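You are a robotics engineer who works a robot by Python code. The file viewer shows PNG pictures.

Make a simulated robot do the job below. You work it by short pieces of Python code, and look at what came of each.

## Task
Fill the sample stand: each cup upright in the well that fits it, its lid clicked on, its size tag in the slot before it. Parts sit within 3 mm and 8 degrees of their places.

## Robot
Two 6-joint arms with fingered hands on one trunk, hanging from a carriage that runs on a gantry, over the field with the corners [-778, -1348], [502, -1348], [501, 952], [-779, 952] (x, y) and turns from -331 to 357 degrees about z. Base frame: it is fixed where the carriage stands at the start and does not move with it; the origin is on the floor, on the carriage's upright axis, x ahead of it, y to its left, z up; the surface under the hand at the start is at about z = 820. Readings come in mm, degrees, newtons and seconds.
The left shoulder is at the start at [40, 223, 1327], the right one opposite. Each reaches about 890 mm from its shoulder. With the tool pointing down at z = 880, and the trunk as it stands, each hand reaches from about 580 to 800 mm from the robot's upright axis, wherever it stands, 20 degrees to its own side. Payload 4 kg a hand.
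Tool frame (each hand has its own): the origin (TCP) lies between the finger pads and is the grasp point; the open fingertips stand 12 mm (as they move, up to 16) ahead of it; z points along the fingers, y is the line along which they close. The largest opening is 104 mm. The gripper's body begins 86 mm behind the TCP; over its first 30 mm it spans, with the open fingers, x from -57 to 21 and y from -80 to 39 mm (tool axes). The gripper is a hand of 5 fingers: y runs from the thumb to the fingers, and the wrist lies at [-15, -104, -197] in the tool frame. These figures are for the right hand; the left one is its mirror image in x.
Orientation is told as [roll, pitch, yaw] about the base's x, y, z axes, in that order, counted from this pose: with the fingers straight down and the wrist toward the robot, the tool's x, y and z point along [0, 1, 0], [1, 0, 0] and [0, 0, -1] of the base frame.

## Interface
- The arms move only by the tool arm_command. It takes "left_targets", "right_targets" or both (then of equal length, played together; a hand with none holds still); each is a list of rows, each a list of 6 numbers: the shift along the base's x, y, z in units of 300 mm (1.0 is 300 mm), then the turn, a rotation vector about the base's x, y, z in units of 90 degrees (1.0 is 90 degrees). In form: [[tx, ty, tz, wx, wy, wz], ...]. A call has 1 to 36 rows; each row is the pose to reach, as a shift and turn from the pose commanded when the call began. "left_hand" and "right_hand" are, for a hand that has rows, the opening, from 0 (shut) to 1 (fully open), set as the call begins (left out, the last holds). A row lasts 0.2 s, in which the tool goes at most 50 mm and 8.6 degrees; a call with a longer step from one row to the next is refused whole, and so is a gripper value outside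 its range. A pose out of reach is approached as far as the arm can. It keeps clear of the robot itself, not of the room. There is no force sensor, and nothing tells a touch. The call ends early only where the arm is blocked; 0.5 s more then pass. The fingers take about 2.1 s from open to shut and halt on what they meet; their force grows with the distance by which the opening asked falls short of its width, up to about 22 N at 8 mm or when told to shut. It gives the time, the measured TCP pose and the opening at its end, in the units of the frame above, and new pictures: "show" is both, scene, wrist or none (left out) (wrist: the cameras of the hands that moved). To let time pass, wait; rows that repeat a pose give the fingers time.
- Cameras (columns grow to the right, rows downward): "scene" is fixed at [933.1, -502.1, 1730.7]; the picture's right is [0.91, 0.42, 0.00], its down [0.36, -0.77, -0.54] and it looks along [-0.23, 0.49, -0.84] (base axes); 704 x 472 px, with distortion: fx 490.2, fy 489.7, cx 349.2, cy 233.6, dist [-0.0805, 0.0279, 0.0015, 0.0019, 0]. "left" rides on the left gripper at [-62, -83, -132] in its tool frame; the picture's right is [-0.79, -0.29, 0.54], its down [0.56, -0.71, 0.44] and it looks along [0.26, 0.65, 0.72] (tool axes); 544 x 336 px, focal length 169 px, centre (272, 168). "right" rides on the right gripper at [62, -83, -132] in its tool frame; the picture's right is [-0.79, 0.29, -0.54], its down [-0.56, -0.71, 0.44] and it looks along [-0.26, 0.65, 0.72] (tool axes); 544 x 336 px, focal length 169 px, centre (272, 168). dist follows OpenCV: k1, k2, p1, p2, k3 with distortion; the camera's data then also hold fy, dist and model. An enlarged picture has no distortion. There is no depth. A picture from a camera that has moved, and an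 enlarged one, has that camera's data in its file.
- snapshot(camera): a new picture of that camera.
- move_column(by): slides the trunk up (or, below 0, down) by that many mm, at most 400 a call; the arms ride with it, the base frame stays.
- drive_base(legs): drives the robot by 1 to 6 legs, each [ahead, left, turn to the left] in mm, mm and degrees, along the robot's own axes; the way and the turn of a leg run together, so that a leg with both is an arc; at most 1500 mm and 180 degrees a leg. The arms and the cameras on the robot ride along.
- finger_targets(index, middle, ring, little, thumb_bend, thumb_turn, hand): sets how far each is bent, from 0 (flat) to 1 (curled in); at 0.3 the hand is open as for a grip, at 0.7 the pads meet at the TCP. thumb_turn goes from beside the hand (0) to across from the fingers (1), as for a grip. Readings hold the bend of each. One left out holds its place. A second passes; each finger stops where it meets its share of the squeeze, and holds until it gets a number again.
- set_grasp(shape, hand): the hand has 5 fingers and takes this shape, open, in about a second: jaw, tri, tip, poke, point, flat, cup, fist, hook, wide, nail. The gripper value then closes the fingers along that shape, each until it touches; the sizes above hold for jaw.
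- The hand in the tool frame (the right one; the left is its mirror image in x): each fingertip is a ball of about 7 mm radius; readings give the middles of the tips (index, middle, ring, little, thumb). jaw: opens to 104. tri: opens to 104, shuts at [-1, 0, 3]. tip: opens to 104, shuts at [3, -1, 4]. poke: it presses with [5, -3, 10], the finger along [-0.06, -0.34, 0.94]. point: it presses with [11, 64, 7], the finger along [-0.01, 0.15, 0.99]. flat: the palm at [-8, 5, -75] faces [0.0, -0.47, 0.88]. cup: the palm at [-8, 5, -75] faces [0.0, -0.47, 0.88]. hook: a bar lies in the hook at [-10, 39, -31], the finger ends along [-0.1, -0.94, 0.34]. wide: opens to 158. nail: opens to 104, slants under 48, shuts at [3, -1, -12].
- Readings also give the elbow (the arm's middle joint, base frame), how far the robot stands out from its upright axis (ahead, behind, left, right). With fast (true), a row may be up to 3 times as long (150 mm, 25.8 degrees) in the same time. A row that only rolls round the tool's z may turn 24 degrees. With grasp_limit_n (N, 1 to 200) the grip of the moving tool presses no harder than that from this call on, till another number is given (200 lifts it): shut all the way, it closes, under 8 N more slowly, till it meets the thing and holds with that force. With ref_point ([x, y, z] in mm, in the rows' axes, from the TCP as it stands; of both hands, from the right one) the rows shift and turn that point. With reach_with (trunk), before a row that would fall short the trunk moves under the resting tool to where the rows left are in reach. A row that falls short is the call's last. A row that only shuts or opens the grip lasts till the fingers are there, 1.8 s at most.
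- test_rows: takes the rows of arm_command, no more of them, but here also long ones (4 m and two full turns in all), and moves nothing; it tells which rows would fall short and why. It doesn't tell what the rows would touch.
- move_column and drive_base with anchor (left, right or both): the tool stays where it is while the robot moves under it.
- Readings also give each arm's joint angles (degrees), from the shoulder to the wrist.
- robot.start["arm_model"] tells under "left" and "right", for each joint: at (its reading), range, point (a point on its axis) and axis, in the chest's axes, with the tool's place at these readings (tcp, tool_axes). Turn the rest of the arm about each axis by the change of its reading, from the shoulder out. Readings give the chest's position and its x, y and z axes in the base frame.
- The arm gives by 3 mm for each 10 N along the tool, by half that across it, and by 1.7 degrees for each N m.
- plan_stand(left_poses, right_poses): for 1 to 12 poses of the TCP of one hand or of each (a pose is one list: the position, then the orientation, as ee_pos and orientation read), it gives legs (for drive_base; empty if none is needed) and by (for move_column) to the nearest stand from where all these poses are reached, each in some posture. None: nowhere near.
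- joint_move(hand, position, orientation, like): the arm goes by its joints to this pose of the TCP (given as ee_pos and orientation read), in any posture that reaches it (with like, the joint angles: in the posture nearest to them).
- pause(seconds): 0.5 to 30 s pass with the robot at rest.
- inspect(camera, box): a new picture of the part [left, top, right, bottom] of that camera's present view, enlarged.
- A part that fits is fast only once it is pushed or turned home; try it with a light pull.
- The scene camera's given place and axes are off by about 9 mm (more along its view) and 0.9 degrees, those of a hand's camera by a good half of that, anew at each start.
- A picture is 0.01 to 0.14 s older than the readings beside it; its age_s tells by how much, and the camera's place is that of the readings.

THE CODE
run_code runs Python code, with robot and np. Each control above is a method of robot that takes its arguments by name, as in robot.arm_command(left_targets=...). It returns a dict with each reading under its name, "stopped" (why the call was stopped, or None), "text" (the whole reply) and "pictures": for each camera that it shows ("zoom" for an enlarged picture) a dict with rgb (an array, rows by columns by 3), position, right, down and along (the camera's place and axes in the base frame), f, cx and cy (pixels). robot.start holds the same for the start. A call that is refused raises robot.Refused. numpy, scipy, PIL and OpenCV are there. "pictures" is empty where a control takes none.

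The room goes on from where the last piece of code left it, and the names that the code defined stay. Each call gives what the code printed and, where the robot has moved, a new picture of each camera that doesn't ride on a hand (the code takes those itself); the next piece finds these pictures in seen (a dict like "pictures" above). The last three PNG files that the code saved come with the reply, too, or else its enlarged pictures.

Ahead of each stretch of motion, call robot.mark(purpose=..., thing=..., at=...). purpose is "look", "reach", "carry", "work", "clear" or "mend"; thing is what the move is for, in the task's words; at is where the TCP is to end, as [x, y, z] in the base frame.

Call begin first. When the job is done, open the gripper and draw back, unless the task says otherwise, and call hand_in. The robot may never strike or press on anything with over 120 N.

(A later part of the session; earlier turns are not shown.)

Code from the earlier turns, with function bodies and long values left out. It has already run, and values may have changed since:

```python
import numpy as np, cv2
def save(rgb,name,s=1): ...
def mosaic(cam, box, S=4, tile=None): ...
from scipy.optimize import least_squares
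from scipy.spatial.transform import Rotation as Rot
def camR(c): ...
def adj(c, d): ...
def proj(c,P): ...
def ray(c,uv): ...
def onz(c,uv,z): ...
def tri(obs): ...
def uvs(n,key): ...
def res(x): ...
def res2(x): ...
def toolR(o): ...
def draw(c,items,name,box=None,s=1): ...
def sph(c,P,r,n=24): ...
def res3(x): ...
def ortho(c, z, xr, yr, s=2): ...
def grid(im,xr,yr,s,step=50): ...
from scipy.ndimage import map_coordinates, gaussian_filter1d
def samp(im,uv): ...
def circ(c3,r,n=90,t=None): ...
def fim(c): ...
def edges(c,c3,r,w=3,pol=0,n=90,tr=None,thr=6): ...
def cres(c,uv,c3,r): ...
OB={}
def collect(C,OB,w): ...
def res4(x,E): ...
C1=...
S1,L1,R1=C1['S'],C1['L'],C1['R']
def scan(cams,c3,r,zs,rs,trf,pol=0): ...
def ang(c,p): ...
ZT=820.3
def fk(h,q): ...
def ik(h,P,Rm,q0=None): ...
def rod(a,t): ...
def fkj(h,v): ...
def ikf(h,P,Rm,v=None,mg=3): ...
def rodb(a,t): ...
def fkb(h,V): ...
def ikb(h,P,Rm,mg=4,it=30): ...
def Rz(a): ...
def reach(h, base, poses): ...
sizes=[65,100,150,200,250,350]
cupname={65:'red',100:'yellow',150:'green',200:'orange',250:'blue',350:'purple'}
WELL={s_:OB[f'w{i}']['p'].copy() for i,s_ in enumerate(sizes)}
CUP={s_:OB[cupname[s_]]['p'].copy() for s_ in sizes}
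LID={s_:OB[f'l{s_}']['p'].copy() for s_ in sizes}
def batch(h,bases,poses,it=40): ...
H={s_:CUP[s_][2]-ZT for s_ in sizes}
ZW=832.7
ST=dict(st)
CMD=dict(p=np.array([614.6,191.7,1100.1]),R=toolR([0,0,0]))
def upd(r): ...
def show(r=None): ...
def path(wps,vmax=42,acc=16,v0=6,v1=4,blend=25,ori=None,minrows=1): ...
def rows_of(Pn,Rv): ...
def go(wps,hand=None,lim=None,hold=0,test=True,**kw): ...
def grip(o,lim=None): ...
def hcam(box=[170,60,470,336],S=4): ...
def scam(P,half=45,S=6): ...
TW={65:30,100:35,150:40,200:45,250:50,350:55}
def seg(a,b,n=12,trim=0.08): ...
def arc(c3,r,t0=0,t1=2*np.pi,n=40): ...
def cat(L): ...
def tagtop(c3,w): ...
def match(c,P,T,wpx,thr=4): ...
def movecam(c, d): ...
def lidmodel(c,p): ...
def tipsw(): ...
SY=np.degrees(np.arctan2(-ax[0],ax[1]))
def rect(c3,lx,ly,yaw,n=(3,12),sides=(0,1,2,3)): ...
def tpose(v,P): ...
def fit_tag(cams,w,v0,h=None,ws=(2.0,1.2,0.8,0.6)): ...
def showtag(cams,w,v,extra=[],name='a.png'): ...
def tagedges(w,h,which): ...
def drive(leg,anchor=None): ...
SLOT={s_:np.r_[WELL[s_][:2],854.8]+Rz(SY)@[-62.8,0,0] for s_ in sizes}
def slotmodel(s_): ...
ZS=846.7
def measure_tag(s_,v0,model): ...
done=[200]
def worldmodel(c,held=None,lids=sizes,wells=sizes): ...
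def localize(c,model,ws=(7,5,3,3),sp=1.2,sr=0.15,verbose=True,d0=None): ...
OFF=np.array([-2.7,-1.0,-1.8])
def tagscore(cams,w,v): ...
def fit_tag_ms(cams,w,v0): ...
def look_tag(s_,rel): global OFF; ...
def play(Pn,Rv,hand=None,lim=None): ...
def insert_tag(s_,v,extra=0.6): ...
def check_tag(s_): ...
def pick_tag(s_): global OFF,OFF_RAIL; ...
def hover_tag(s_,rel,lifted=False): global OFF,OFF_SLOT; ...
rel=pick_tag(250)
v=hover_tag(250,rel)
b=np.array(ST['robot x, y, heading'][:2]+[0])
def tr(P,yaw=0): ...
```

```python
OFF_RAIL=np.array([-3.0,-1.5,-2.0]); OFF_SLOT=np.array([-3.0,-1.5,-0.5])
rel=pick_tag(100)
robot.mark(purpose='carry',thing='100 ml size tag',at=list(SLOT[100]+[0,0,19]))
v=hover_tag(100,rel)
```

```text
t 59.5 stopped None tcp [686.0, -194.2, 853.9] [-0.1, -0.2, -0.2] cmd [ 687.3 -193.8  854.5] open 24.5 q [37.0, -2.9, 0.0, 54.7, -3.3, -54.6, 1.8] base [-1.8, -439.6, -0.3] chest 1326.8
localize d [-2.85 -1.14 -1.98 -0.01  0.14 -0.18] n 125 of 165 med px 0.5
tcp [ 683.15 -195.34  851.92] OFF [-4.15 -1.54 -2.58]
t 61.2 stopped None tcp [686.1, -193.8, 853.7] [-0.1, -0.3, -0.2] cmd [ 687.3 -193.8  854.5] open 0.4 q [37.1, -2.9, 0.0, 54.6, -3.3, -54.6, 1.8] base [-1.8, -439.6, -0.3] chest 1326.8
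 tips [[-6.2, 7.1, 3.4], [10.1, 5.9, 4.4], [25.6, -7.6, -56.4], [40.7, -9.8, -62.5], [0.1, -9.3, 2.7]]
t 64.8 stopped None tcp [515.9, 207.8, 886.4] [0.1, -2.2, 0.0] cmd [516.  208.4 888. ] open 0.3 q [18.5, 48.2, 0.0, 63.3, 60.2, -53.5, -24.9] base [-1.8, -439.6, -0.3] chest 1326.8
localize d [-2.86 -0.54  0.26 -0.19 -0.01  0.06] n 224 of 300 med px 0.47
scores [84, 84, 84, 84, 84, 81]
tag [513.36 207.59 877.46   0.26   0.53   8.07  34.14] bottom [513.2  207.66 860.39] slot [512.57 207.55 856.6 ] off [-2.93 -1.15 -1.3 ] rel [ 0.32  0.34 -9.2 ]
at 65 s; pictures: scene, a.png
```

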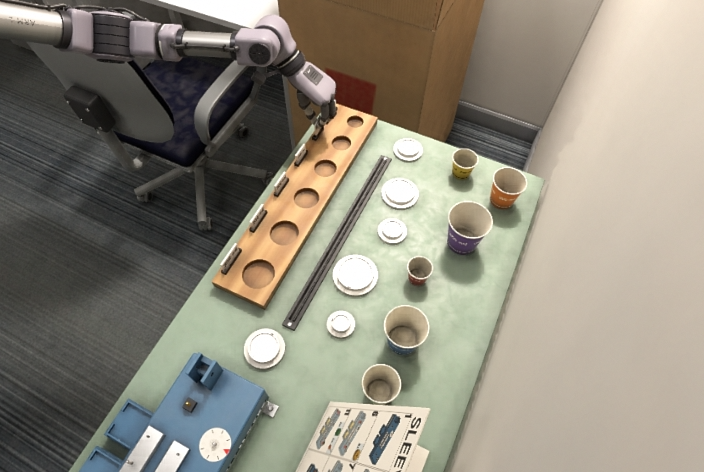

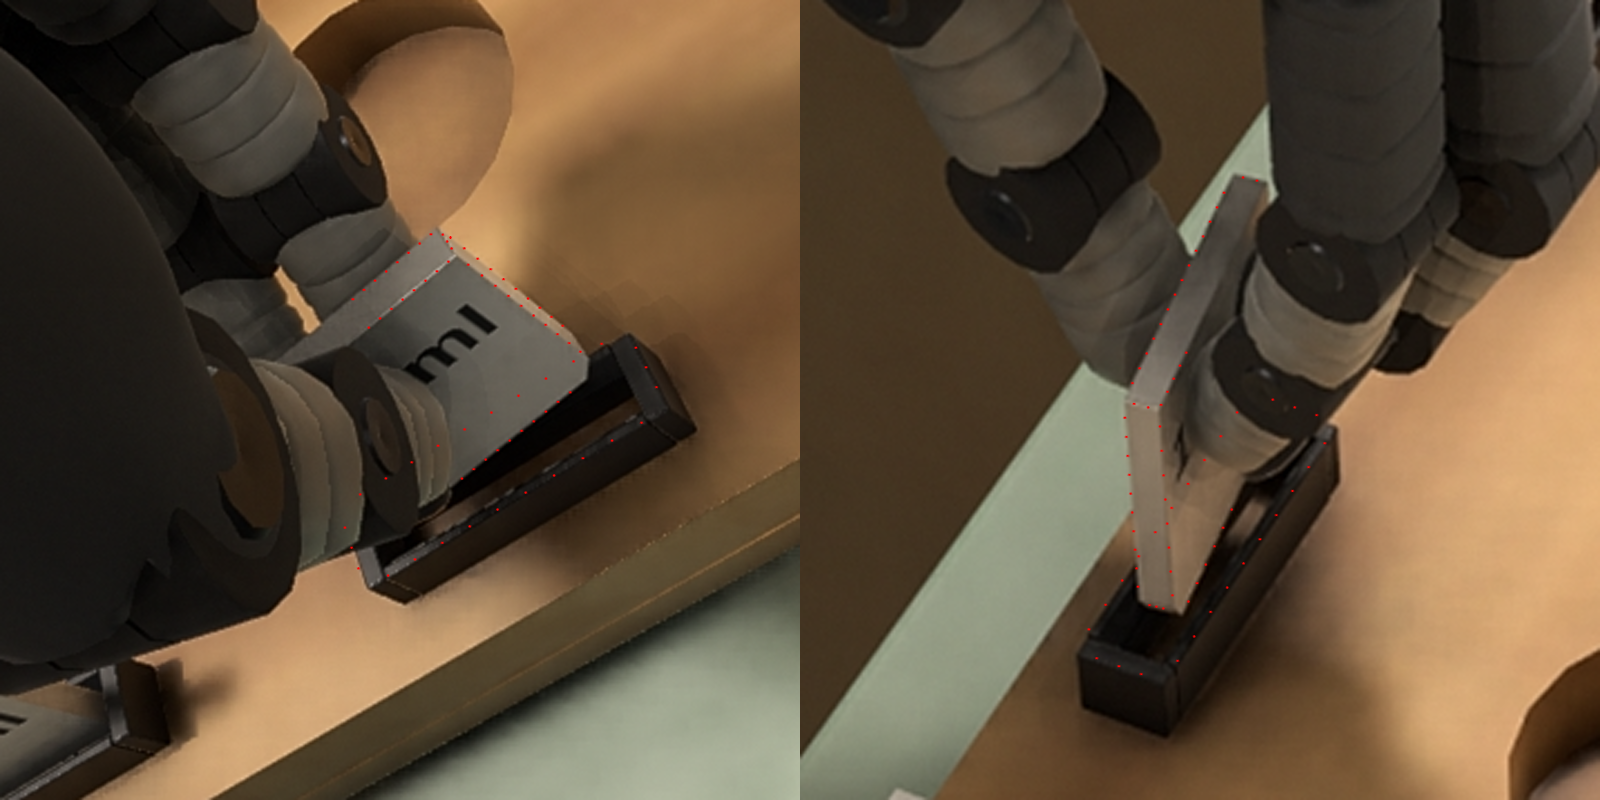

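```python
insert_tag(100,v); grip(0.22); done.append(100); check_tag(100)
# joint angles for the planned cup stands (computed only)
for nme,base,ps in [('A',[175,-385,0,1326],[[872,-34,858,0],[578,286,872,0],[578,286,905,0],[897,-282,875,0],[897,-282,875,-15],[579,122,890,0],[579,122,890,15],[897,-172,888,0],[581,-72,903,0]]),
   ('A2',[180,-420,0,1326],[[872,-34,858,0],[578,286,872,0],[578,286,905,0],[897,-282,875,0],[897,-282,875,-15],[579,122,890,0],[579,122,890,15],[897,-172,888,0],[581,-72,903,0]])]:
    for p_ in ps:
        V,ok=batch('left',[base],[p_],it=150); print(nme,p_,V[0,0].round(),ok[0,0])
```

```text
t 66.3 stopped None tcp [514.5, 208.2, 873.4] [-0.5, -2.5, -7.4] cmd [515.1 208.5 873.7] open 0.4 q [23.2, 47.4, 0.0, 55.2, 67.2, -56.0, -40.1] base [-1.8, -439.6, -0.3] chest 1326.8
t 67.9 stopped None tcp [514.2, 208.2, 873.4] [-0.5, -2.5, -7.4] cmd [515.1 208.5 873.7] open 22.6 q [23.2, 47.4, 0.0, 55.2, 67.2, -56.0, -40.0] base [-1.9, -439.6, -0.3] chest 1326.8
 tips [[-7.7, 17.6, 4.3], [10.6, 19.0, 3.3], [25.9, -7.1, -56.4], [42.3, -10.4, -62.0], [-0.4, -19.9, 2.0]]
localize d [-2.82 -0.12 -0.23 -0.01 -0.01  0.07] n 192 of 289 med px 0.31
seated [512.22 207.3  864.1    0.19   0.63   0.45  34.14] top 881.1718196090645 off slot [-0.35 -0.24]
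A [872, -34, 858, 0] [ 42.   8.  46.  10. -52.  -7.] True
A [578, 286, 872, 0] [-14.  67.  78.  82. -36. -19.] True
A [578, 286, 905, 0] [-23.  77.  83.  90. -29. -14.] True
A [897, -282, 875, 0] [ 49. -15.  33. -21. -47.  18.] True
A [897, -282, 875, -15] [ 50. -13.  35.  -5. -48.  -6.] True
A [579, 122, 890, 0] [-30.  66. 110.  38. -35.  32.] True
A [579, 122, 890, 15] [-26.  59. 112.  25. -47.  47.] True
A [897, -172, 888, 0] [ 45.  -6.  46.  -7. -54.   5.] True
A [581, -72, 903, 0] [-11.  14. 127.   9. -78.   8.] True
A2 [872, -34, 858, 0] [ 43.  11.  45.  15. -52. -10.] True
A2 [578, 286, 872, 0] [ -7.  65.  68.  88. -41. -31.] True
A2 [578, 286, 905, 0] [-14.  73.  73.  94. -37. -27.] True
A2 [897, -282, 875, 0] [ 45. -13.  41. -16. -50.  12.] True
A2 [897, -282, 875, -15] [ 47. -10.  42.  -1. -52.  -9.] True
A2 [579, 122, 890, 0] [-37.  75. 105.  40. -24.  37.] False
A2 [579, 122, 890, 15] [-32.  68. 107.  27. -37.  54.] True
A2 [897, -172, 888, 0] [ 44.  -2.  48.  -3. -56.   2.] True
A2 [581, -72, 903, 0] [-15.  26. 127.  16. -73.  16.] True
at 68 s; pictures: scene, b.png
```

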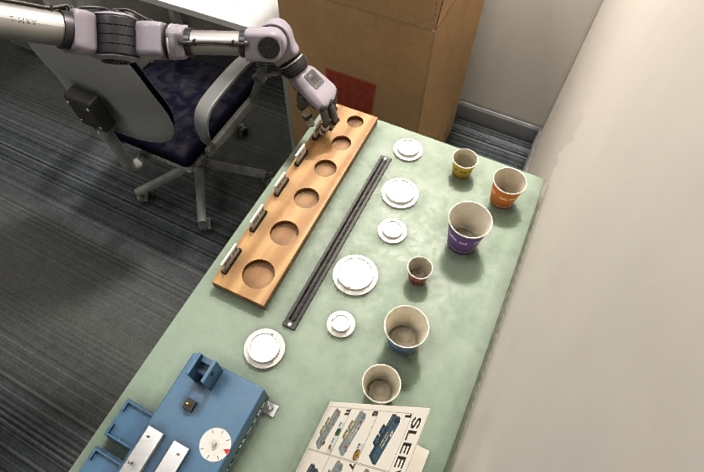

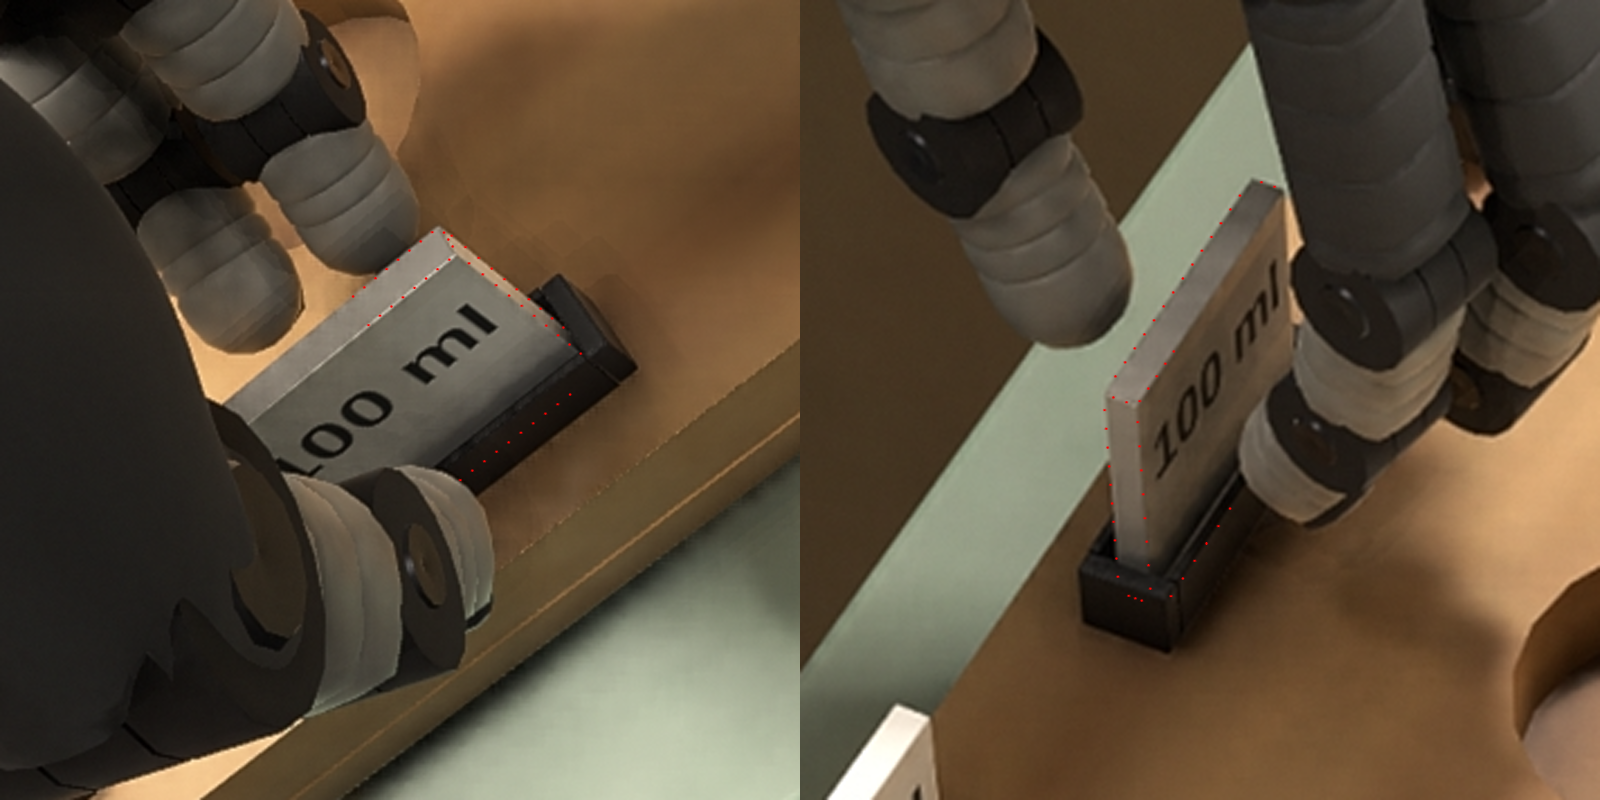

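```python
def cupedges(c,v,s_,rb,rt=None,rim=True):
    # v: bottom centre xyz + tilt (deg about x,y); returns world points and tangents
    Rr=CUP[s_][3]; h=H[s_]; rt=Rr-1.6 if rt is None else rt
    Q=Rot.from_rotvec(np.radians([v[3],v[4],0])).as_matrix(); cl=Q.T@(c['position']-v[:3]); a=np.arctan2(cl[1],cl[0]); rho=np.hypot(cl[0],cl[1])
    kk=(rt-rb)/h; da=np.arccos(np.clip((rb+kk*cl[2])/rho,-1,1)); L=[]
    for sg in (-1,1):
        e=np.array([np.cos(a+sg*da),np.sin(a+sg*da),0]); L.append(seg(e*rb,e*rt+[0,0,h],12,0.14))
    L.append(arc([0,0,0],rb,a-da*0.9,a+da*0.9,24))
    if rim: L.append(arc([0,0,h],Rr,0,2*np.pi,48))
    P,T=cat(L); return P@Q.T+v[:3],T@Q.T
RB={};RT={}
for s_ in sizes:
    cs=[C1[c] for c in OB[cupname[s_]]['cams'] if not (s_==150 and c=='S')]+([R1] if s_ in (100,200) else [])
    best=None
    for rb0 in WELL[s_][3]-np.array([2,3,4,5]):
        u=np.array([rb0,CUP[s_][3]-1.6,ZT])
        for w in (6,4,3):
            M=[(c,)+match(c,*cupedges(c,np.r_[CUP[s_][:2],u[2],0,0],s_,u[0],u[1],False),w) for c in cs]
            def f(u):
                e=np.concatenate([((proj(c,cupedges(c,np.r_[CUP[s_][:2],u[2],0,0],s_,u[0],u[1],False)[0])-q)*n).sum(1)[ok] for c,q,n,ok in M]); return np.sign(e)*np.sqrt(np.log1p(e*e))
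            u=least_squares(f,u).x
        sc=np.exp(-f(u)**2).sum()
        if best is None or sc>best[0]: best=(sc,u)
    RB[s_],RT[s_]=best[1][:2]; print(s_,best,'well',WELL[s_][3].round(2),'r at well top',(RB[s_]+(RT[s_]-RB[s_])*14/H[s_]).round(2))
```

```text
65 (np.float64(106.43133503792251), array([ 19.12,  23.47, 823.58])) well 20.65 r at well top 20.51
100 (np.float64(106.07050045168931), array([ 21.06,  27.26, 818.37])) well 23.43 r at well top 22.74
150 (np.float64(75.86590113491837), array([ 23.19,  31.19, 817.2 ])) well 25.91 r at well top 24.99
200 (np.float64(108.12585996772006), array([ 25.97,  34.93, 817.16])) well 28.38 r at well top 27.75
250 (np.float64(102.0687941774851), array([ 29.9 ,  39.09, 827.38])) well 30.91 r at well top 31.63
350 (np.float64(113.72876294516996), array([ 30.98,  42.29, 817.4 ])) well 33.32 r at well top 32.77
at 68 s; pictures: none, as the robot has not moved
```

```python
ZT=819.8; H={s_:CUP[s_][2]-ZT for s_ in sizes}
for s_ in sizes:
    cs=[C1[c] for c in OB[cupname[s_]]['cams'] if not (s_==150 and c=='S')]+([R1] if s_ in (100,200) else [])
    u=np.array([WELL[s_][3]-2.4,CUP[s_][3]-2.4])
    for w in (4,3):
        M=[(c,)+match(c,*cupedges(c,np.r_[CUP[s_][:2],ZT,0,0],s_,u[0],u[1],False),w) for c in cs]
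        def f(u):
            e=np.concatenate([((proj(c,cupedges(c,np.r_[CUP[s_][:2],ZT,0,0],s_,u[0],u[1],False)[0])-q)*n).sum(1)[ok] for c,q,n,ok in M]); return np.sign(e)*np.sqrt(np.log1p(e*e))
        u=least_squares(f,u).x
    RB[s_],RT[s_]=u; print(s_,u,H[s_].round(1),'well',WELL[s_][3].round(2),'r at well top',(RB[s_]+(RT[s_]-RB[s_])*14/H[s_]).round(2))
draw(L1,[cupedges(L1,np.r_[CUP[s_][:2],ZT,0,0],s_,RB[s_],RT[s_])[0] for s_ in sizes],'a.png',[280,0,1300,720],1.6);
```

```text
65 [17.5  23.46] 44.3 well 20.65 r at well top 19.38
100 [21.93 26.52] 52.0 well 23.43 r at well top 23.17
150 [25.28 30.68] 62.8 well 25.91 r at well top 26.49
200 [27.68 33.95] 70.8 well 28.38 r at well top 28.92
250 [28.94 38.05] 75.0 well 30.91 r at well top 30.64
350 [32.3  41.88] 89.1 well 33.32 r at well top 33.81
at 68 s; pictures: a.png
```

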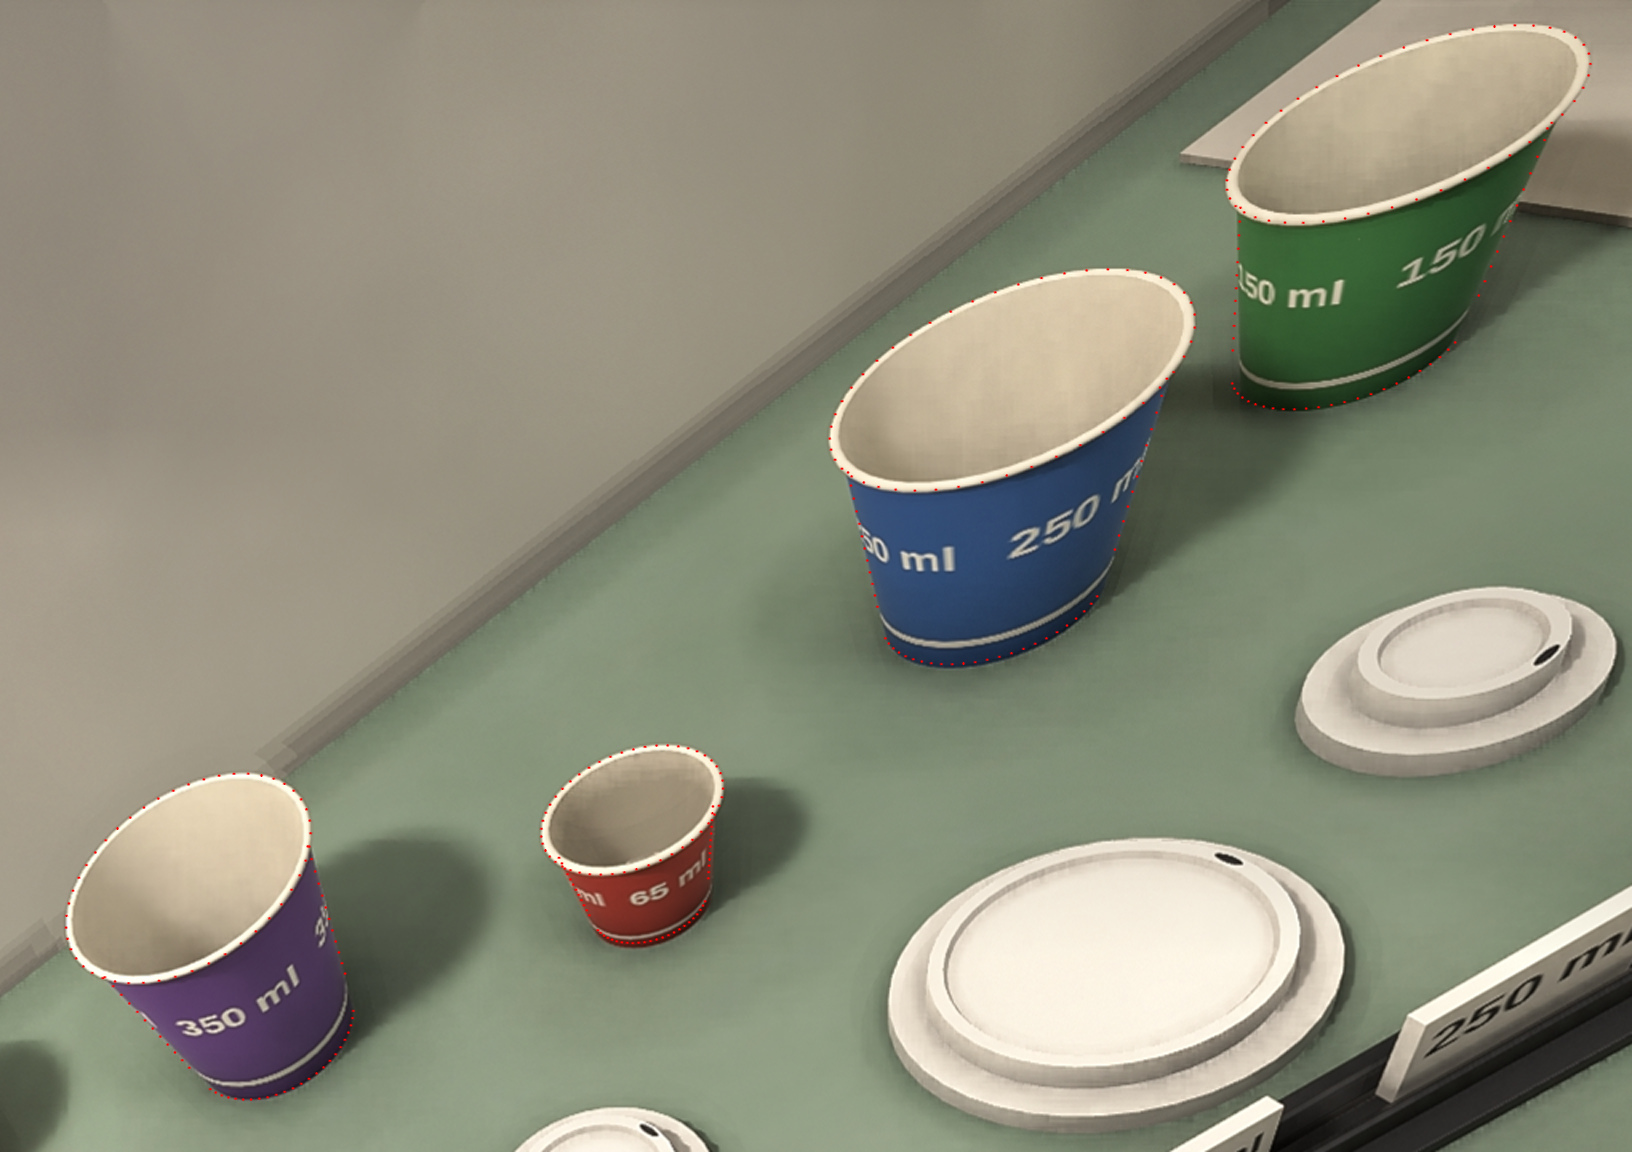

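```python
ZT=818.7; H={s_:CUP[s_][2]-ZT for s_ in sizes}
for s_ in sizes: RB[s_]=WELL[s_][3]-2.4; RT[s_]=CUP[s_][3]-2.45
cupsin=[]; lidson=[]
def worldmodel(c,held=None,heldlid=None):
    L=[rect(np.r_[SLOT[s_][:2]-[0.3,0.2],881.2],4,TW[s_],SY,n=(2,8)) for s_ in sizes]
    L+=[arc(WELL[s_][:3],WELL[s_][3],n=30) for s_ in sizes if s_ not in cupsin]
    L+=[lidmodel(c,LID[s_]) for s_ in sizes if s_ not in lidson and s_!=heldlid]
    L+=[arc(CUP[s_][:3],CUP[s_][3],n=30) for s_ in sizes if s_ not in cupsin and s_!=held]
    L+=[arc(CIN[s_][:3],CUP[s_][3],n=30) for s_ in cupsin if s_ not in lidson]
    return cat(L)
CIN={}
def locate(held=None,heldlid=None,box=[170,20,520,336]):
    global OFF
    hc=hcam(box); hc2,d=localize(hc,worldmodel(hc,held,heldlid)); tcp=np.array(ST['left_ee_pos'])+d[:3]; OFF=tcp-CMD['p']; print('tcp',tcp,'OFF',OFF); return hc2,tcp
def cupgrasp(s_): return np.array([CUP[s_][0]+0.3,CUP[s_][1]-0.3,CUP[s_][2]-5])
robot.mark(purpose='reach',thing='65 ml cup',at=list(cupgrasp(65)))
p=CMD['p'].copy(); go([p+[0,0,32],[560,140,935]],ori=[0,0,-5],blend=20,vmax=36,acc=12)
drive([178,45,0])
OFF=np.array([-3,-0.8,-1.8]); g=cupgrasp(65)-OFF
go([g+[0,0,62],g],ori=[0,0,0],hand=0.69,blend=45,vmax=40,acc=9)
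hc2,tcp=locate(); print('want',cupgrasp(65)); print(ST['left_fingertips'])
draw(hc2,[worldmodel(hc2)[0]],'a.png'); save(scam(tcp,40)['rgb'],'b.png',1.5)
```

```text
t 69.6 stopped None tcp [560.4, 139.7, 935.2] [0.2, -0.1, -5.0] cmd [560. 140. 935.] open 22.7 q [24.5, 42.6, 0.0, 72.2, 49.9, -65.6, -18.5] base [-1.9, -439.6, -0.3] chest 1326.8
t 71.4 stopped None tcp [738.6, 182.7, 935.9] [0.2, -0.1, -5.1] cmd [738.6 182.7 935.9] open 22.7 q [24.4, 42.6, 0.0, 72.4, 50.0, -65.6, -18.5] base [174.8, -393.6, 0.0] chest 1327.4
t 74.0 stopped None tcp [874.8, -33.4, 861.1] [0.1, -0.2, -0.1] cmd [872.6 -33.8 860.9] open 71.7 q [42.3, 8.9, 0.0, 46.9, 11.2, -52.7, -7.8] base [175.2, -393.5, 0.0] chest 1327.4
localize d [-3.63 -0.8  -2.96 -0.07  0.08 -0.04] n 71 of 90 med px 0.31
tcp [871.17 -34.2  858.14] OFF [-1.44 -0.41 -2.8 ]
want [869.62 -34.59 859.14]
[[-9.1, 42.9, 4.6], [9.8, 43.7, 3.2], [25.9, -7.1, -56.4], [42.3, -10.4, -62.0], [0.1, -44.2, 2.2]]
at 74 s; pictures: scene, a.png, b.png
```

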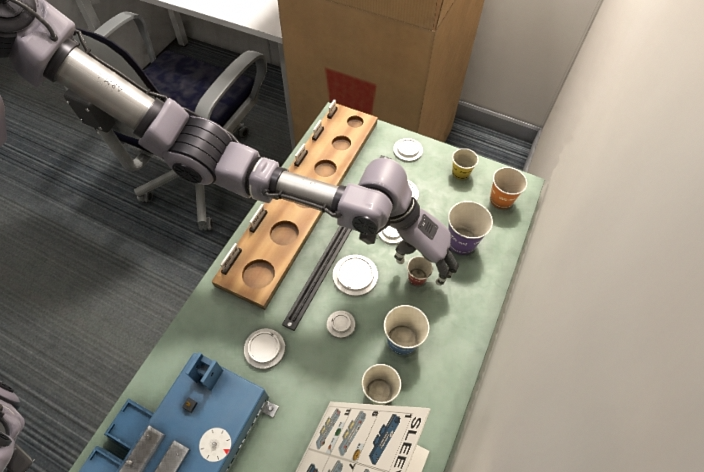

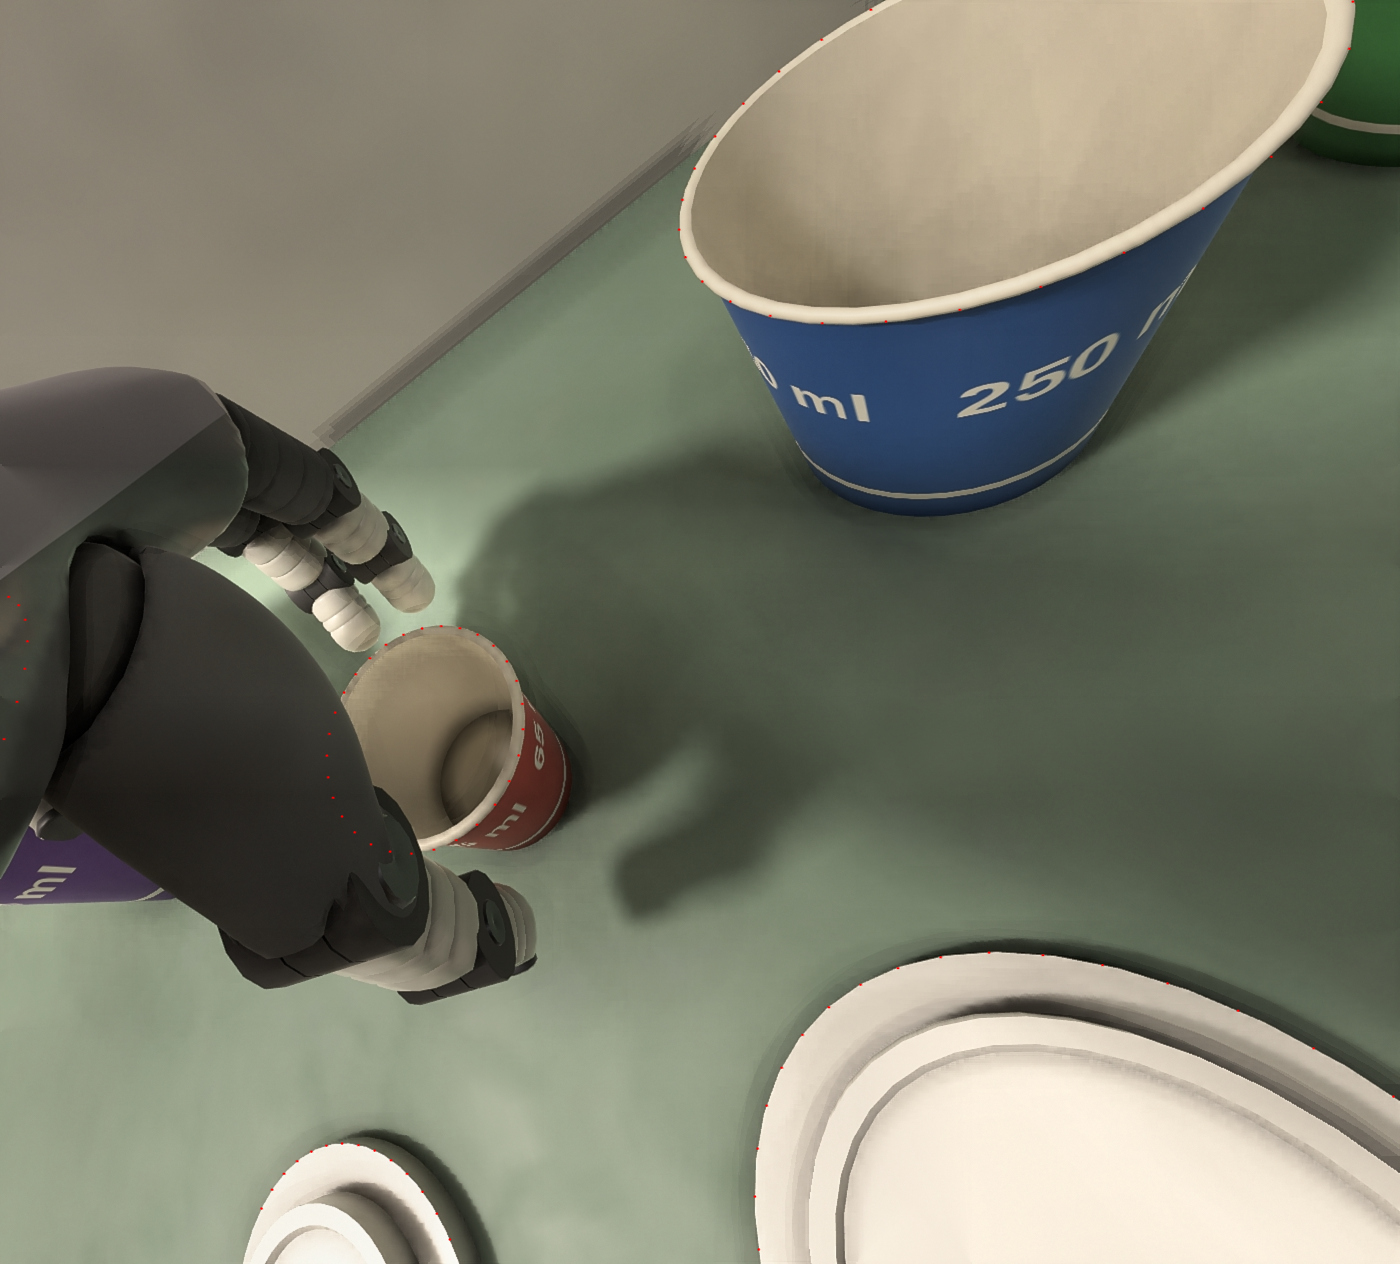

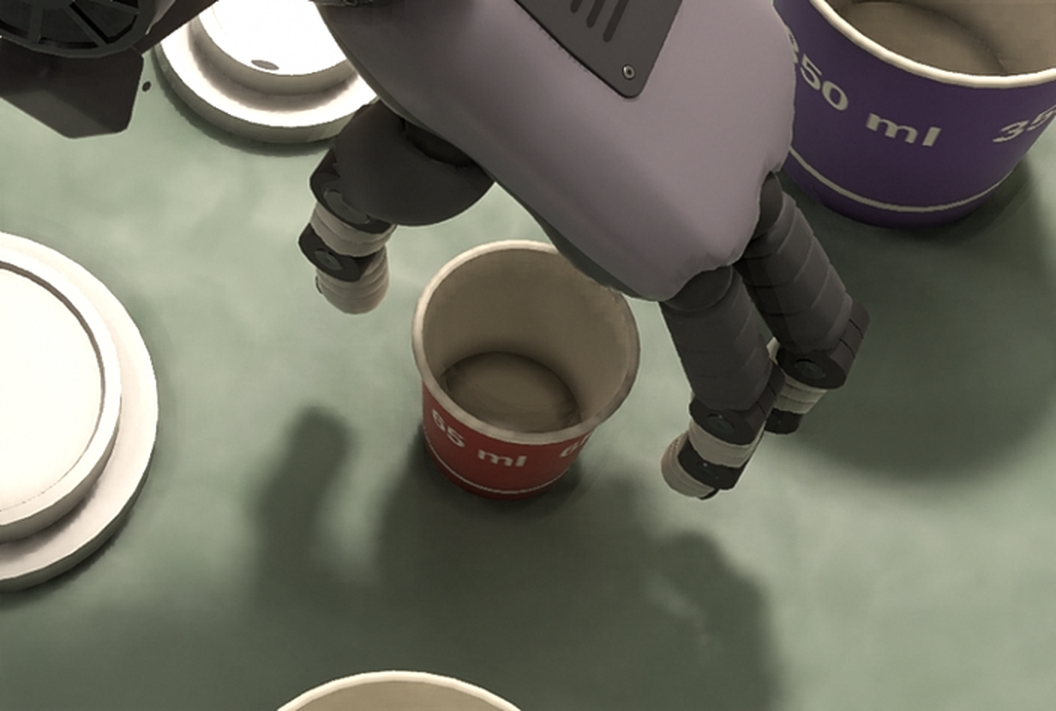

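```python
def cupscore(cams,s_,v):
    sc=0
    for c in cams.values():
        P,T=cupedges(c,v,s_,RB[s_],RT[s_]); pxmm=c['f']/np.linalg.norm(v[:3]-c['position'])
        q,nrm,ok=match(c,P,T,max(0.9*pxmm,2.5),2.5); e=((proj(c,P)-q)*nrm).sum(1)[ok]/pxmm/0.3; sc+=(1/(1+e*e)).sum()
    return sc
def fit_cup(cams,s_,v0,spread=1.5):
    out=[]
    for c in cams.values(): fim(c)
    for st_ in ([0,0,0],[1,0,0],[-1,0,0],[0,1,0],[0,-1,0],[0,0,1],[0,0,-1]):
        v=np.array(v0,float)+np.r_[np.array(st_)*spread,0,0]
        for wmm in (1.8,1.2,0.8):
            M=[]
            for c in cams.values():
                pxmm=c['f']/np.linalg.norm(v[:3]-c['position']); M.append((c,pxmm)+match(c,*cupedges(c,v,s_,RB[s_],RT[s_]),max(wmm*pxmm,2),2.5))
            def f(v):
                e=np.concatenate([((proj(c,cupedges(c,v,s_,RB[s_],RT[s_])[0])-q)*n).sum(1)[ok]/pxmm/(wmm/3) for c,pxmm,q,n,ok in M])
                return np.r_[np.sign(e)*np.sqrt(np.log1p(e*e)),(v[:3]-v0[:3])/3,(v[3:]-v0[3:])/4]
            v=least_squares(f,v,max_nfev=10).x
        out.append((cupscore(cams,s_,v),v))
    out.sort(key=lambda a:-a[0]); print('scores',[round(o[0]) for o in out]); return out[0][1]
def showviews(cams,centre,half,itemsf,name='a.png'):
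    ims=[]
    for key,c in cams.items():
        u=proj(c,centre); pxmm=c['f']/np.linalg.norm(centre-c['position']); hw=int(half*pxmm); items=itemsf(c)
        cc=dict(c); pad=hw+2; cc['rgb']=cv2.copyMakeBorder(c['rgb'],pad,pad,pad,pad,0); cc['cx']=c['cx']+pad; cc['cy']=c['cy']+pad; u=(u+pad).astype(int)
        ims.append(cv2.resize(draw(cc,items,None,[u[0]-hw,u[1]-hw,u[0]+hw,u[1]+hw],750/(2*hw)),(750,750)))
    save(np.hstack(ims),name)
def look_cup(s_,rel):
    hc2,tcp=locate(held=s_); b0=tcp+rel; sc_=scam(b0+[0,0,H[s_]/2],30+H[s_]*0.17); cams=dict(H=hc2,S=sc_)
    v=fit_cup(cams,s_,np.r_[b0,0,0]); print('cup bottom',v,'well',WELL[s_][:2],'rel',v[:3]-tcp)
    showviews(cams,v[:3]+[0,0,H[s_]/2],35+H[s_]*0.5,lambda c:[cupedges(c,v,s_,RB[s_],RT[s_])[0],circ(WELL[s_][:3],WELL[s_][3],40)]); return v
def grab_cup(s_,tcp):
    grip(0,lim=6); t=np.array(ST['left_fingertips']); 
    return np.array([CUP[s_][0]-tcp[0],CUP[s_][1]-tcp[1],ZT-tcp[2]])*[0.5,0.5,1]
rel=grab_cup(65,tcp)
robot.mark(purpose='carry',thing='65 ml cup',at=[WELL[65][0],WELL[65][1],ZW-rel[2]])
OFF=np.array([-2.0,-1.0,-0.8]); tgt=np.r_[WELL[65][:2],ZS+5]-rel-OFF; p=CMD['p'].copy()
go([p+[0,0,52],tgt+[0,0,20],tgt],ori=[0,0,10],blend=[36,18],vmax=38,acc=8)
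v=look_cup(65,rel)
```

```text
t 75.7 stopped None tcp [874.6, -33.6, 861.1] [0.1, -0.2, -0.1] cmd [872.6 -33.8 860.9] open 39.4 q [42.2, 8.9, 0.0, 47.0, 11.2, -52.7, -7.7] base [175.2, -393.5, 0.0] chest 1327.4
 tips [[-7.4, 23.8, 4.4], [10.7, 23.9, 4.0], [25.9, -7.1, -56.4], [42.3, -10.4, -62.0], [0.1, -31.4, 3.0]]
t 79.7 stopped None tcp [577.7, 287.7, 891.7] [0.1, -0.1, 10.3] cmd [577.6 287.  891.9] open 32.8 q [-22.3, 72.3, 0.0, 83.2, 71.1, -29.0, 6.0] base [175.2, -393.5, 0.0] chest 1327.4
localize d [-2.33 -0.45  0.18  0.11 -0.08 -0.03] n 246 of 255 med px 0.4
tcp [575.37 287.25 891.88] OFF [-2.27  0.21 -0.06]
scores [57, 56, 54, 53, 53, 46, 44]
cup bottom [575.06 288.2  852.81  -1.47  -1.48] well [574.72 286.  ] rel [ -0.31   0.95 -39.06]
at 80 s; pictures: scene, a.png
```

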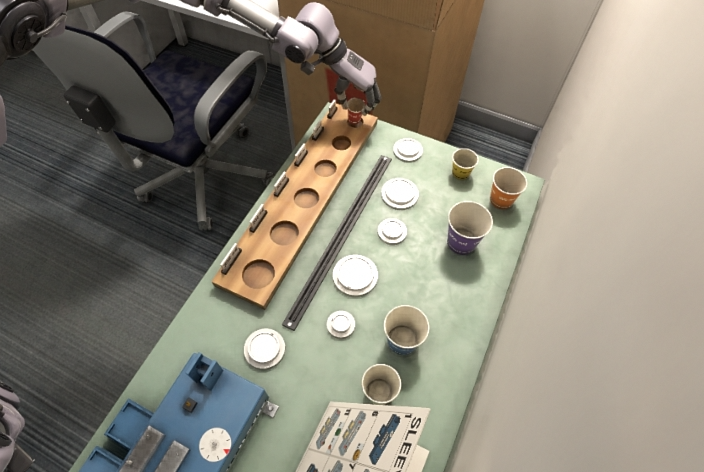

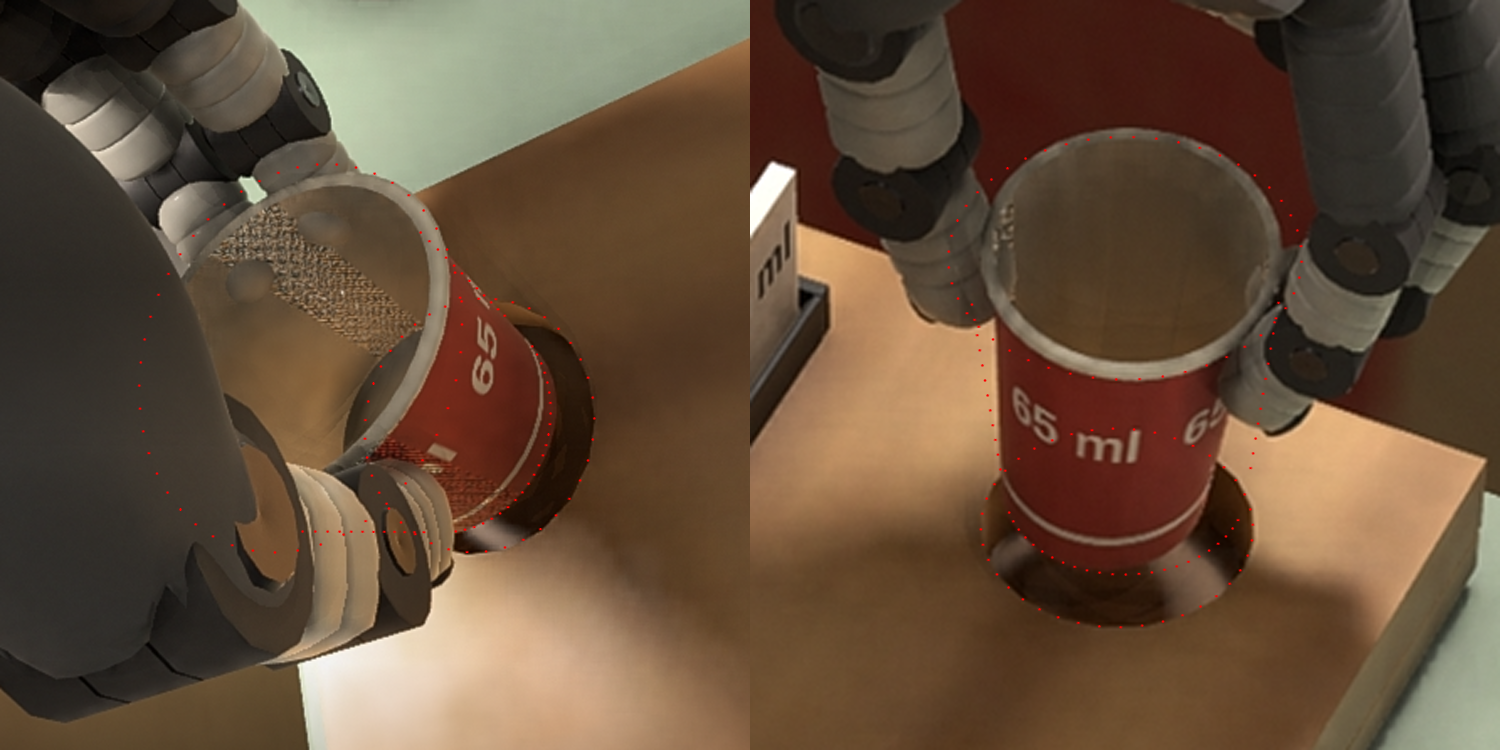

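```python
r=upd(robot.arm_command(left_targets=[[0]*6],left_hand=0.39,grasp_limit_n=2)); show(r); print(r['left_fingertips']); print(r['text'])
v=look_cup(65,rel)
```

```text
t 81.2 stopped None tcp [577.8, 287.4, 891.6] [0.1, -0.1, 10.3] cmd [577.6 287.  891.9] open 40.3 q [-22.3, 72.3, 0.0, 83.3, 71.1, -28.9, 6.1] base [175.2, -393.5, 0.0] chest 1327.4
[[-8.3, 27.0, 4.4], [9.6, 26.4, 4.2], [26.5, -8.3, -56.0], [42.2, -10.2, -64.2], [0.6, -28.3, 3.0]]
clock: 81.2
left_ee_pos: [577.8, 287.4, 891.6]
left_orientation: [0.1, -0.1, 10.3]
left_opening: 40.3
left_shape: tri
left_bend: [0.54, 0.54, 0.96, 0.97, 0.54, 1.0]
left_fingertips: [[-8.3, 27.0, 4.4], [9.6, 26.4, 4.2], [26.5, -8.3, -56.0], [42.2, -10.2, -64.2], [0.6, -28.3, 3.0]]
left_joint angles: [-22.3, 72.3, 0.0, 83.3, 71.1, -28.9, 6.1]
left_elbow: [203.9, 156.6, 1216.2]
right_ee_pos: [716.1, -663.8, 1072.3]
right_orientation: [0.0, -0.1, 0.0]
right_opening: 103.6
right_shape: jaw
right_bend: [0.3, 0.3, 0.3, 0.3, 0.3, 0.98]
right_fingertips: [[11.1, 57.8, 2.3], [-9.7, 59.2, 4.3], [-31.0, 59.4, 0.7], [-55.0, 55.3, -18.5], [-0.4, -58.4, 2.7]]
right_joint angles: [28.0, 0.2, 0.0, 116.1, 0.2, -107.1, 0.1]
right_elbow: [406.7, -616.8, 1038.3]
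left joints allow a turn about the tool's z of: [0.0, 0.0]
trunk travel left (down, up): [-500.0, 300.0]
robot x, y, heading: [175.2, -393.5, 0.0]
stands out: [614.0, 94.0, 745.0, 334.0]
chest position: [178.6, -392.0, 1327.4]
chest axes: [[1.0, -0.0003, 0.0], [0.0003, 1.0, 0.0], [0.0, 0.0, 1.0]]
localize d [-2.35 -0.79 -0.23  0.11 -0.08 -0.02] n 243 of 255 med px 0.52
tcp [575.45 286.61 891.37] OFF [-2.19 -0.43 -0.57]
scores [65, 62, 52, 51, 50, 49, 41]
cup bottom [577.28 287.86 852.21  -0.25  -0.64] well [574.72 286.  ] rel [  1.83   1.25 -39.16]
at 81 s; pictures: scene, a.png
```

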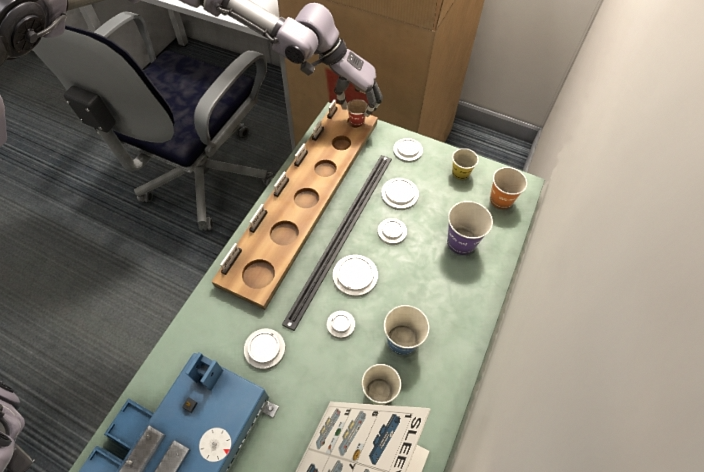

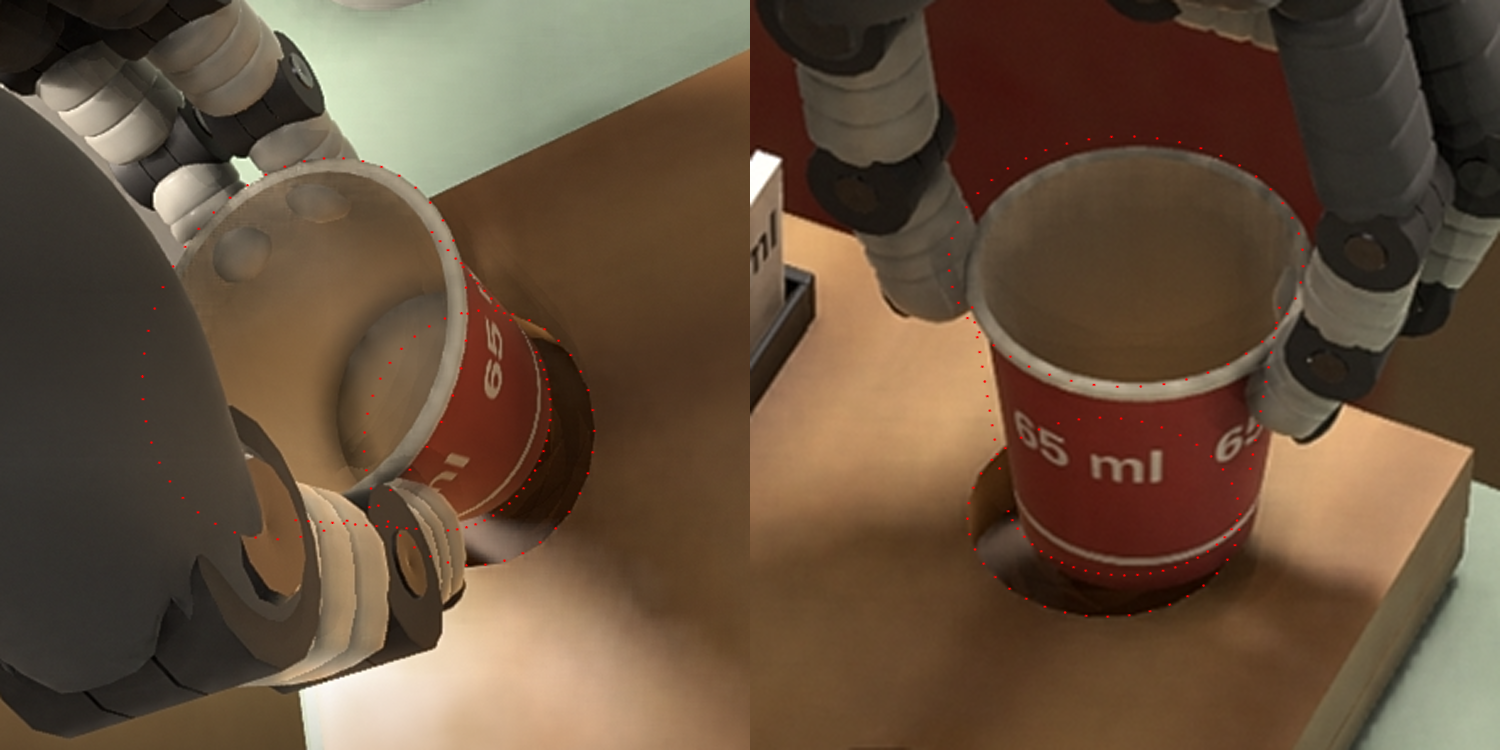

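```python
STR={}
for s_ in sizes:
    cs=[L1,R1]; zs=np.arange(2,14,0.1); pr=0
    for c in cs:
        a=ang(c,CUP[s_])+np.pi; t=a+np.linspace(-0.9,0.9,30)
        I=np.array([np.nanmean(samp(fim(c),proj(c,circ(np.r_[CUP[s_][:2],ZT+z_],RB[s_]+(RT[s_]-RB[s_])*z_/H[s_],t=t))[None])) for z_ in zs]); 
        if not np.isnan(I).any(): pr=pr+I*(-1 if s_==100 else 1); print(s_,zs[np.argmax(I*(-1 if s_==100 else 1))].round(1),end='; ')
    STR[s_]=zs[np.argmax(gaussian_filter1d(pr,3))]
print(STR)
def cupedges(c,v,s_,rb=None,rt=None,rim=True):
    Rr=CUP[s_][3]; h=H[s_]; rb,rt=RB[s_],RT[s_]; dl=v[5] if len(v)>5 else 0; ph=np.radians(ST['left_orientation'][2])
    Q=Rot.from_rotvec(np.radians([v[3],v[4],0])).as_matrix(); cl=Q.T@(c['position']-v[:3]); a=np.arctan2(cl[1],cl[0]); rho=np.hypot(cl[0],cl[1])
    kk=(rt-rb)/h; da=np.arccos(np.clip((rb+kk*cl[2])/rho,-1,1)); L=[]
    for sg in (-1,1):
        e=np.array([np.cos(a+sg*da),np.sin(a+sg*da),0]); L.append(seg(e*rb,e*(rb+kk*h*0.6)+[0,0,h*0.6],10,0.14))
    L.append(arc([0,0,0],rb,a-da*0.9,a+da*0.9,16))
    L.append(arc([0,0,h],Rr,0,2*np.pi,40))
    L.append(arc([0,0,STR[s_]],rb+kk*STR[s_],a-da*0.85,a+da*0.85,30))
    P,T=cat(L); e1=np.array([np.cos(ph),np.sin(ph),0]); e2=np.array([-np.sin(ph),np.cos(ph),0]); f_=(P[:,2]/h*dl/Rr)[:,None]
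    P=P-f_*np.outer(P@e1,e1)+(v[6] if len(v)>6 else 0.5)*f_*np.outer(P@e2,e2)
    return P@Q.T+v[:3],T@Q.T
def ridge(c,P,T,wpx,sign):
    u=proj(c,P); t=proj(c,P+T*0.5)-u; t/=np.linalg.norm(t,axis=1,keepdims=True); nrm=np.c_[-t[:,1],t[:,0]]
    o=np.arange(-wpx-3,wpx+3.01,0.25); I=samp(fim(c),u[:,None]+o[None,:,None]*nrm[:,None]).mean(-1)
    g=-sign*gaussian_filter1d(I,5,axis=1,order=2,mode='nearest')*16; g=g[:,12:-12]; o=o[12:-12]
    ok=~np.isnan(g).any(1); g=np.nan_to_num(g); j=g.argmax(1); ok&=(j>1)&(j<len(o)-2)&(g.max(1)>1.5)
    return u+o[j][:,None]*nrm,nrm,ok
def cupmatch(c,v,s_,w):
    P,T=cupedges(c,v,s_); a=match(c,P[:-30],T[:-30],w,2.5); b=ridge(c,P[-30:],T[-30:],w*1.3,-1 if s_==100 else 1)
    return [np.concatenate([x_,y_]) for x_,y_ in zip(a,b)]
def fit_cup(cams,s_,v0,spread=2.2):
    out=[]; v0=np.r_[v0[:5],1.5,0.5]
    for c in cams.values(): fim(c)
    for st_ in ([0,0,0],[1,0,0],[-1,0,0],[0,1,0],[0,-1,0],[0,0,1],[0,0,-1],[1,0,-1],[-1,0,-1]):
        v=v0+np.r_[np.array(st_)*spread,0,0,0,0]
        for wmm in (2.0,1.3,0.9):
            M=[]
            for c in cams.values():
                pxmm=c['f']/np.linalg.norm(v[:3]-c['position']); M.append([c,pxmm]+cupmatch(c,v,s_,max(wmm*pxmm,2)))
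            def err(v): return np.concatenate([((proj(c,cupedges(c,v,s_)[0])-q)*n).sum(1)[ok]/pxmm for c,pxmm,q,n,ok in M])
            def f(v):
                e=err(v)/(wmm/3); return np.r_[np.sign(e)*np.sqrt(np.log1p(e*e)),(v-v0)/[4,4,4,4,4,2,0.4]]
            v=least_squares(f,v,max_nfev=8).x
        out.append(((1/(1+(err(v)/0.3)**2)).sum(),v))
    out.sort(key=lambda a:-a[0]); print('scores',[round(o[0]) for o in out]); return out[0][1]
v=look_cup(65,np.array([3.5,1,-41.5]))
```

```text
65 5.6; 65 5.6; 100 6.9; 100 7.2; 150 8.0; 150 7.8; 200 8.8; 200 9.0; 250 9.9; 250 9.7; 350 11.5; 350 11.7; {65: np.float64(5.600000000000003), 100: np.float64(7.100000000000005), 150: np.float64(7.900000000000006), 200: np.float64(8.900000000000006), 250: np.float64(9.800000000000008), 350: np.float64(11.600000000000009)}
localize d [-2.36 -0.77 -0.24  0.1  -0.08 -0.02] n 243 of 255 med px 0.5
tcp [575.44 286.63 891.36] OFF [-2.2  -0.41 -0.58]
scores [130, 128, 128, 127, 127, 124, 123, 119, 110]
cup bottom [578.95 288.52 849.89  -0.72  -0.35   0.52   1.  ] well [574.72 286.  ] rel [  3.5    1.89 -41.48]
at 81 s; pictures: a.png
```

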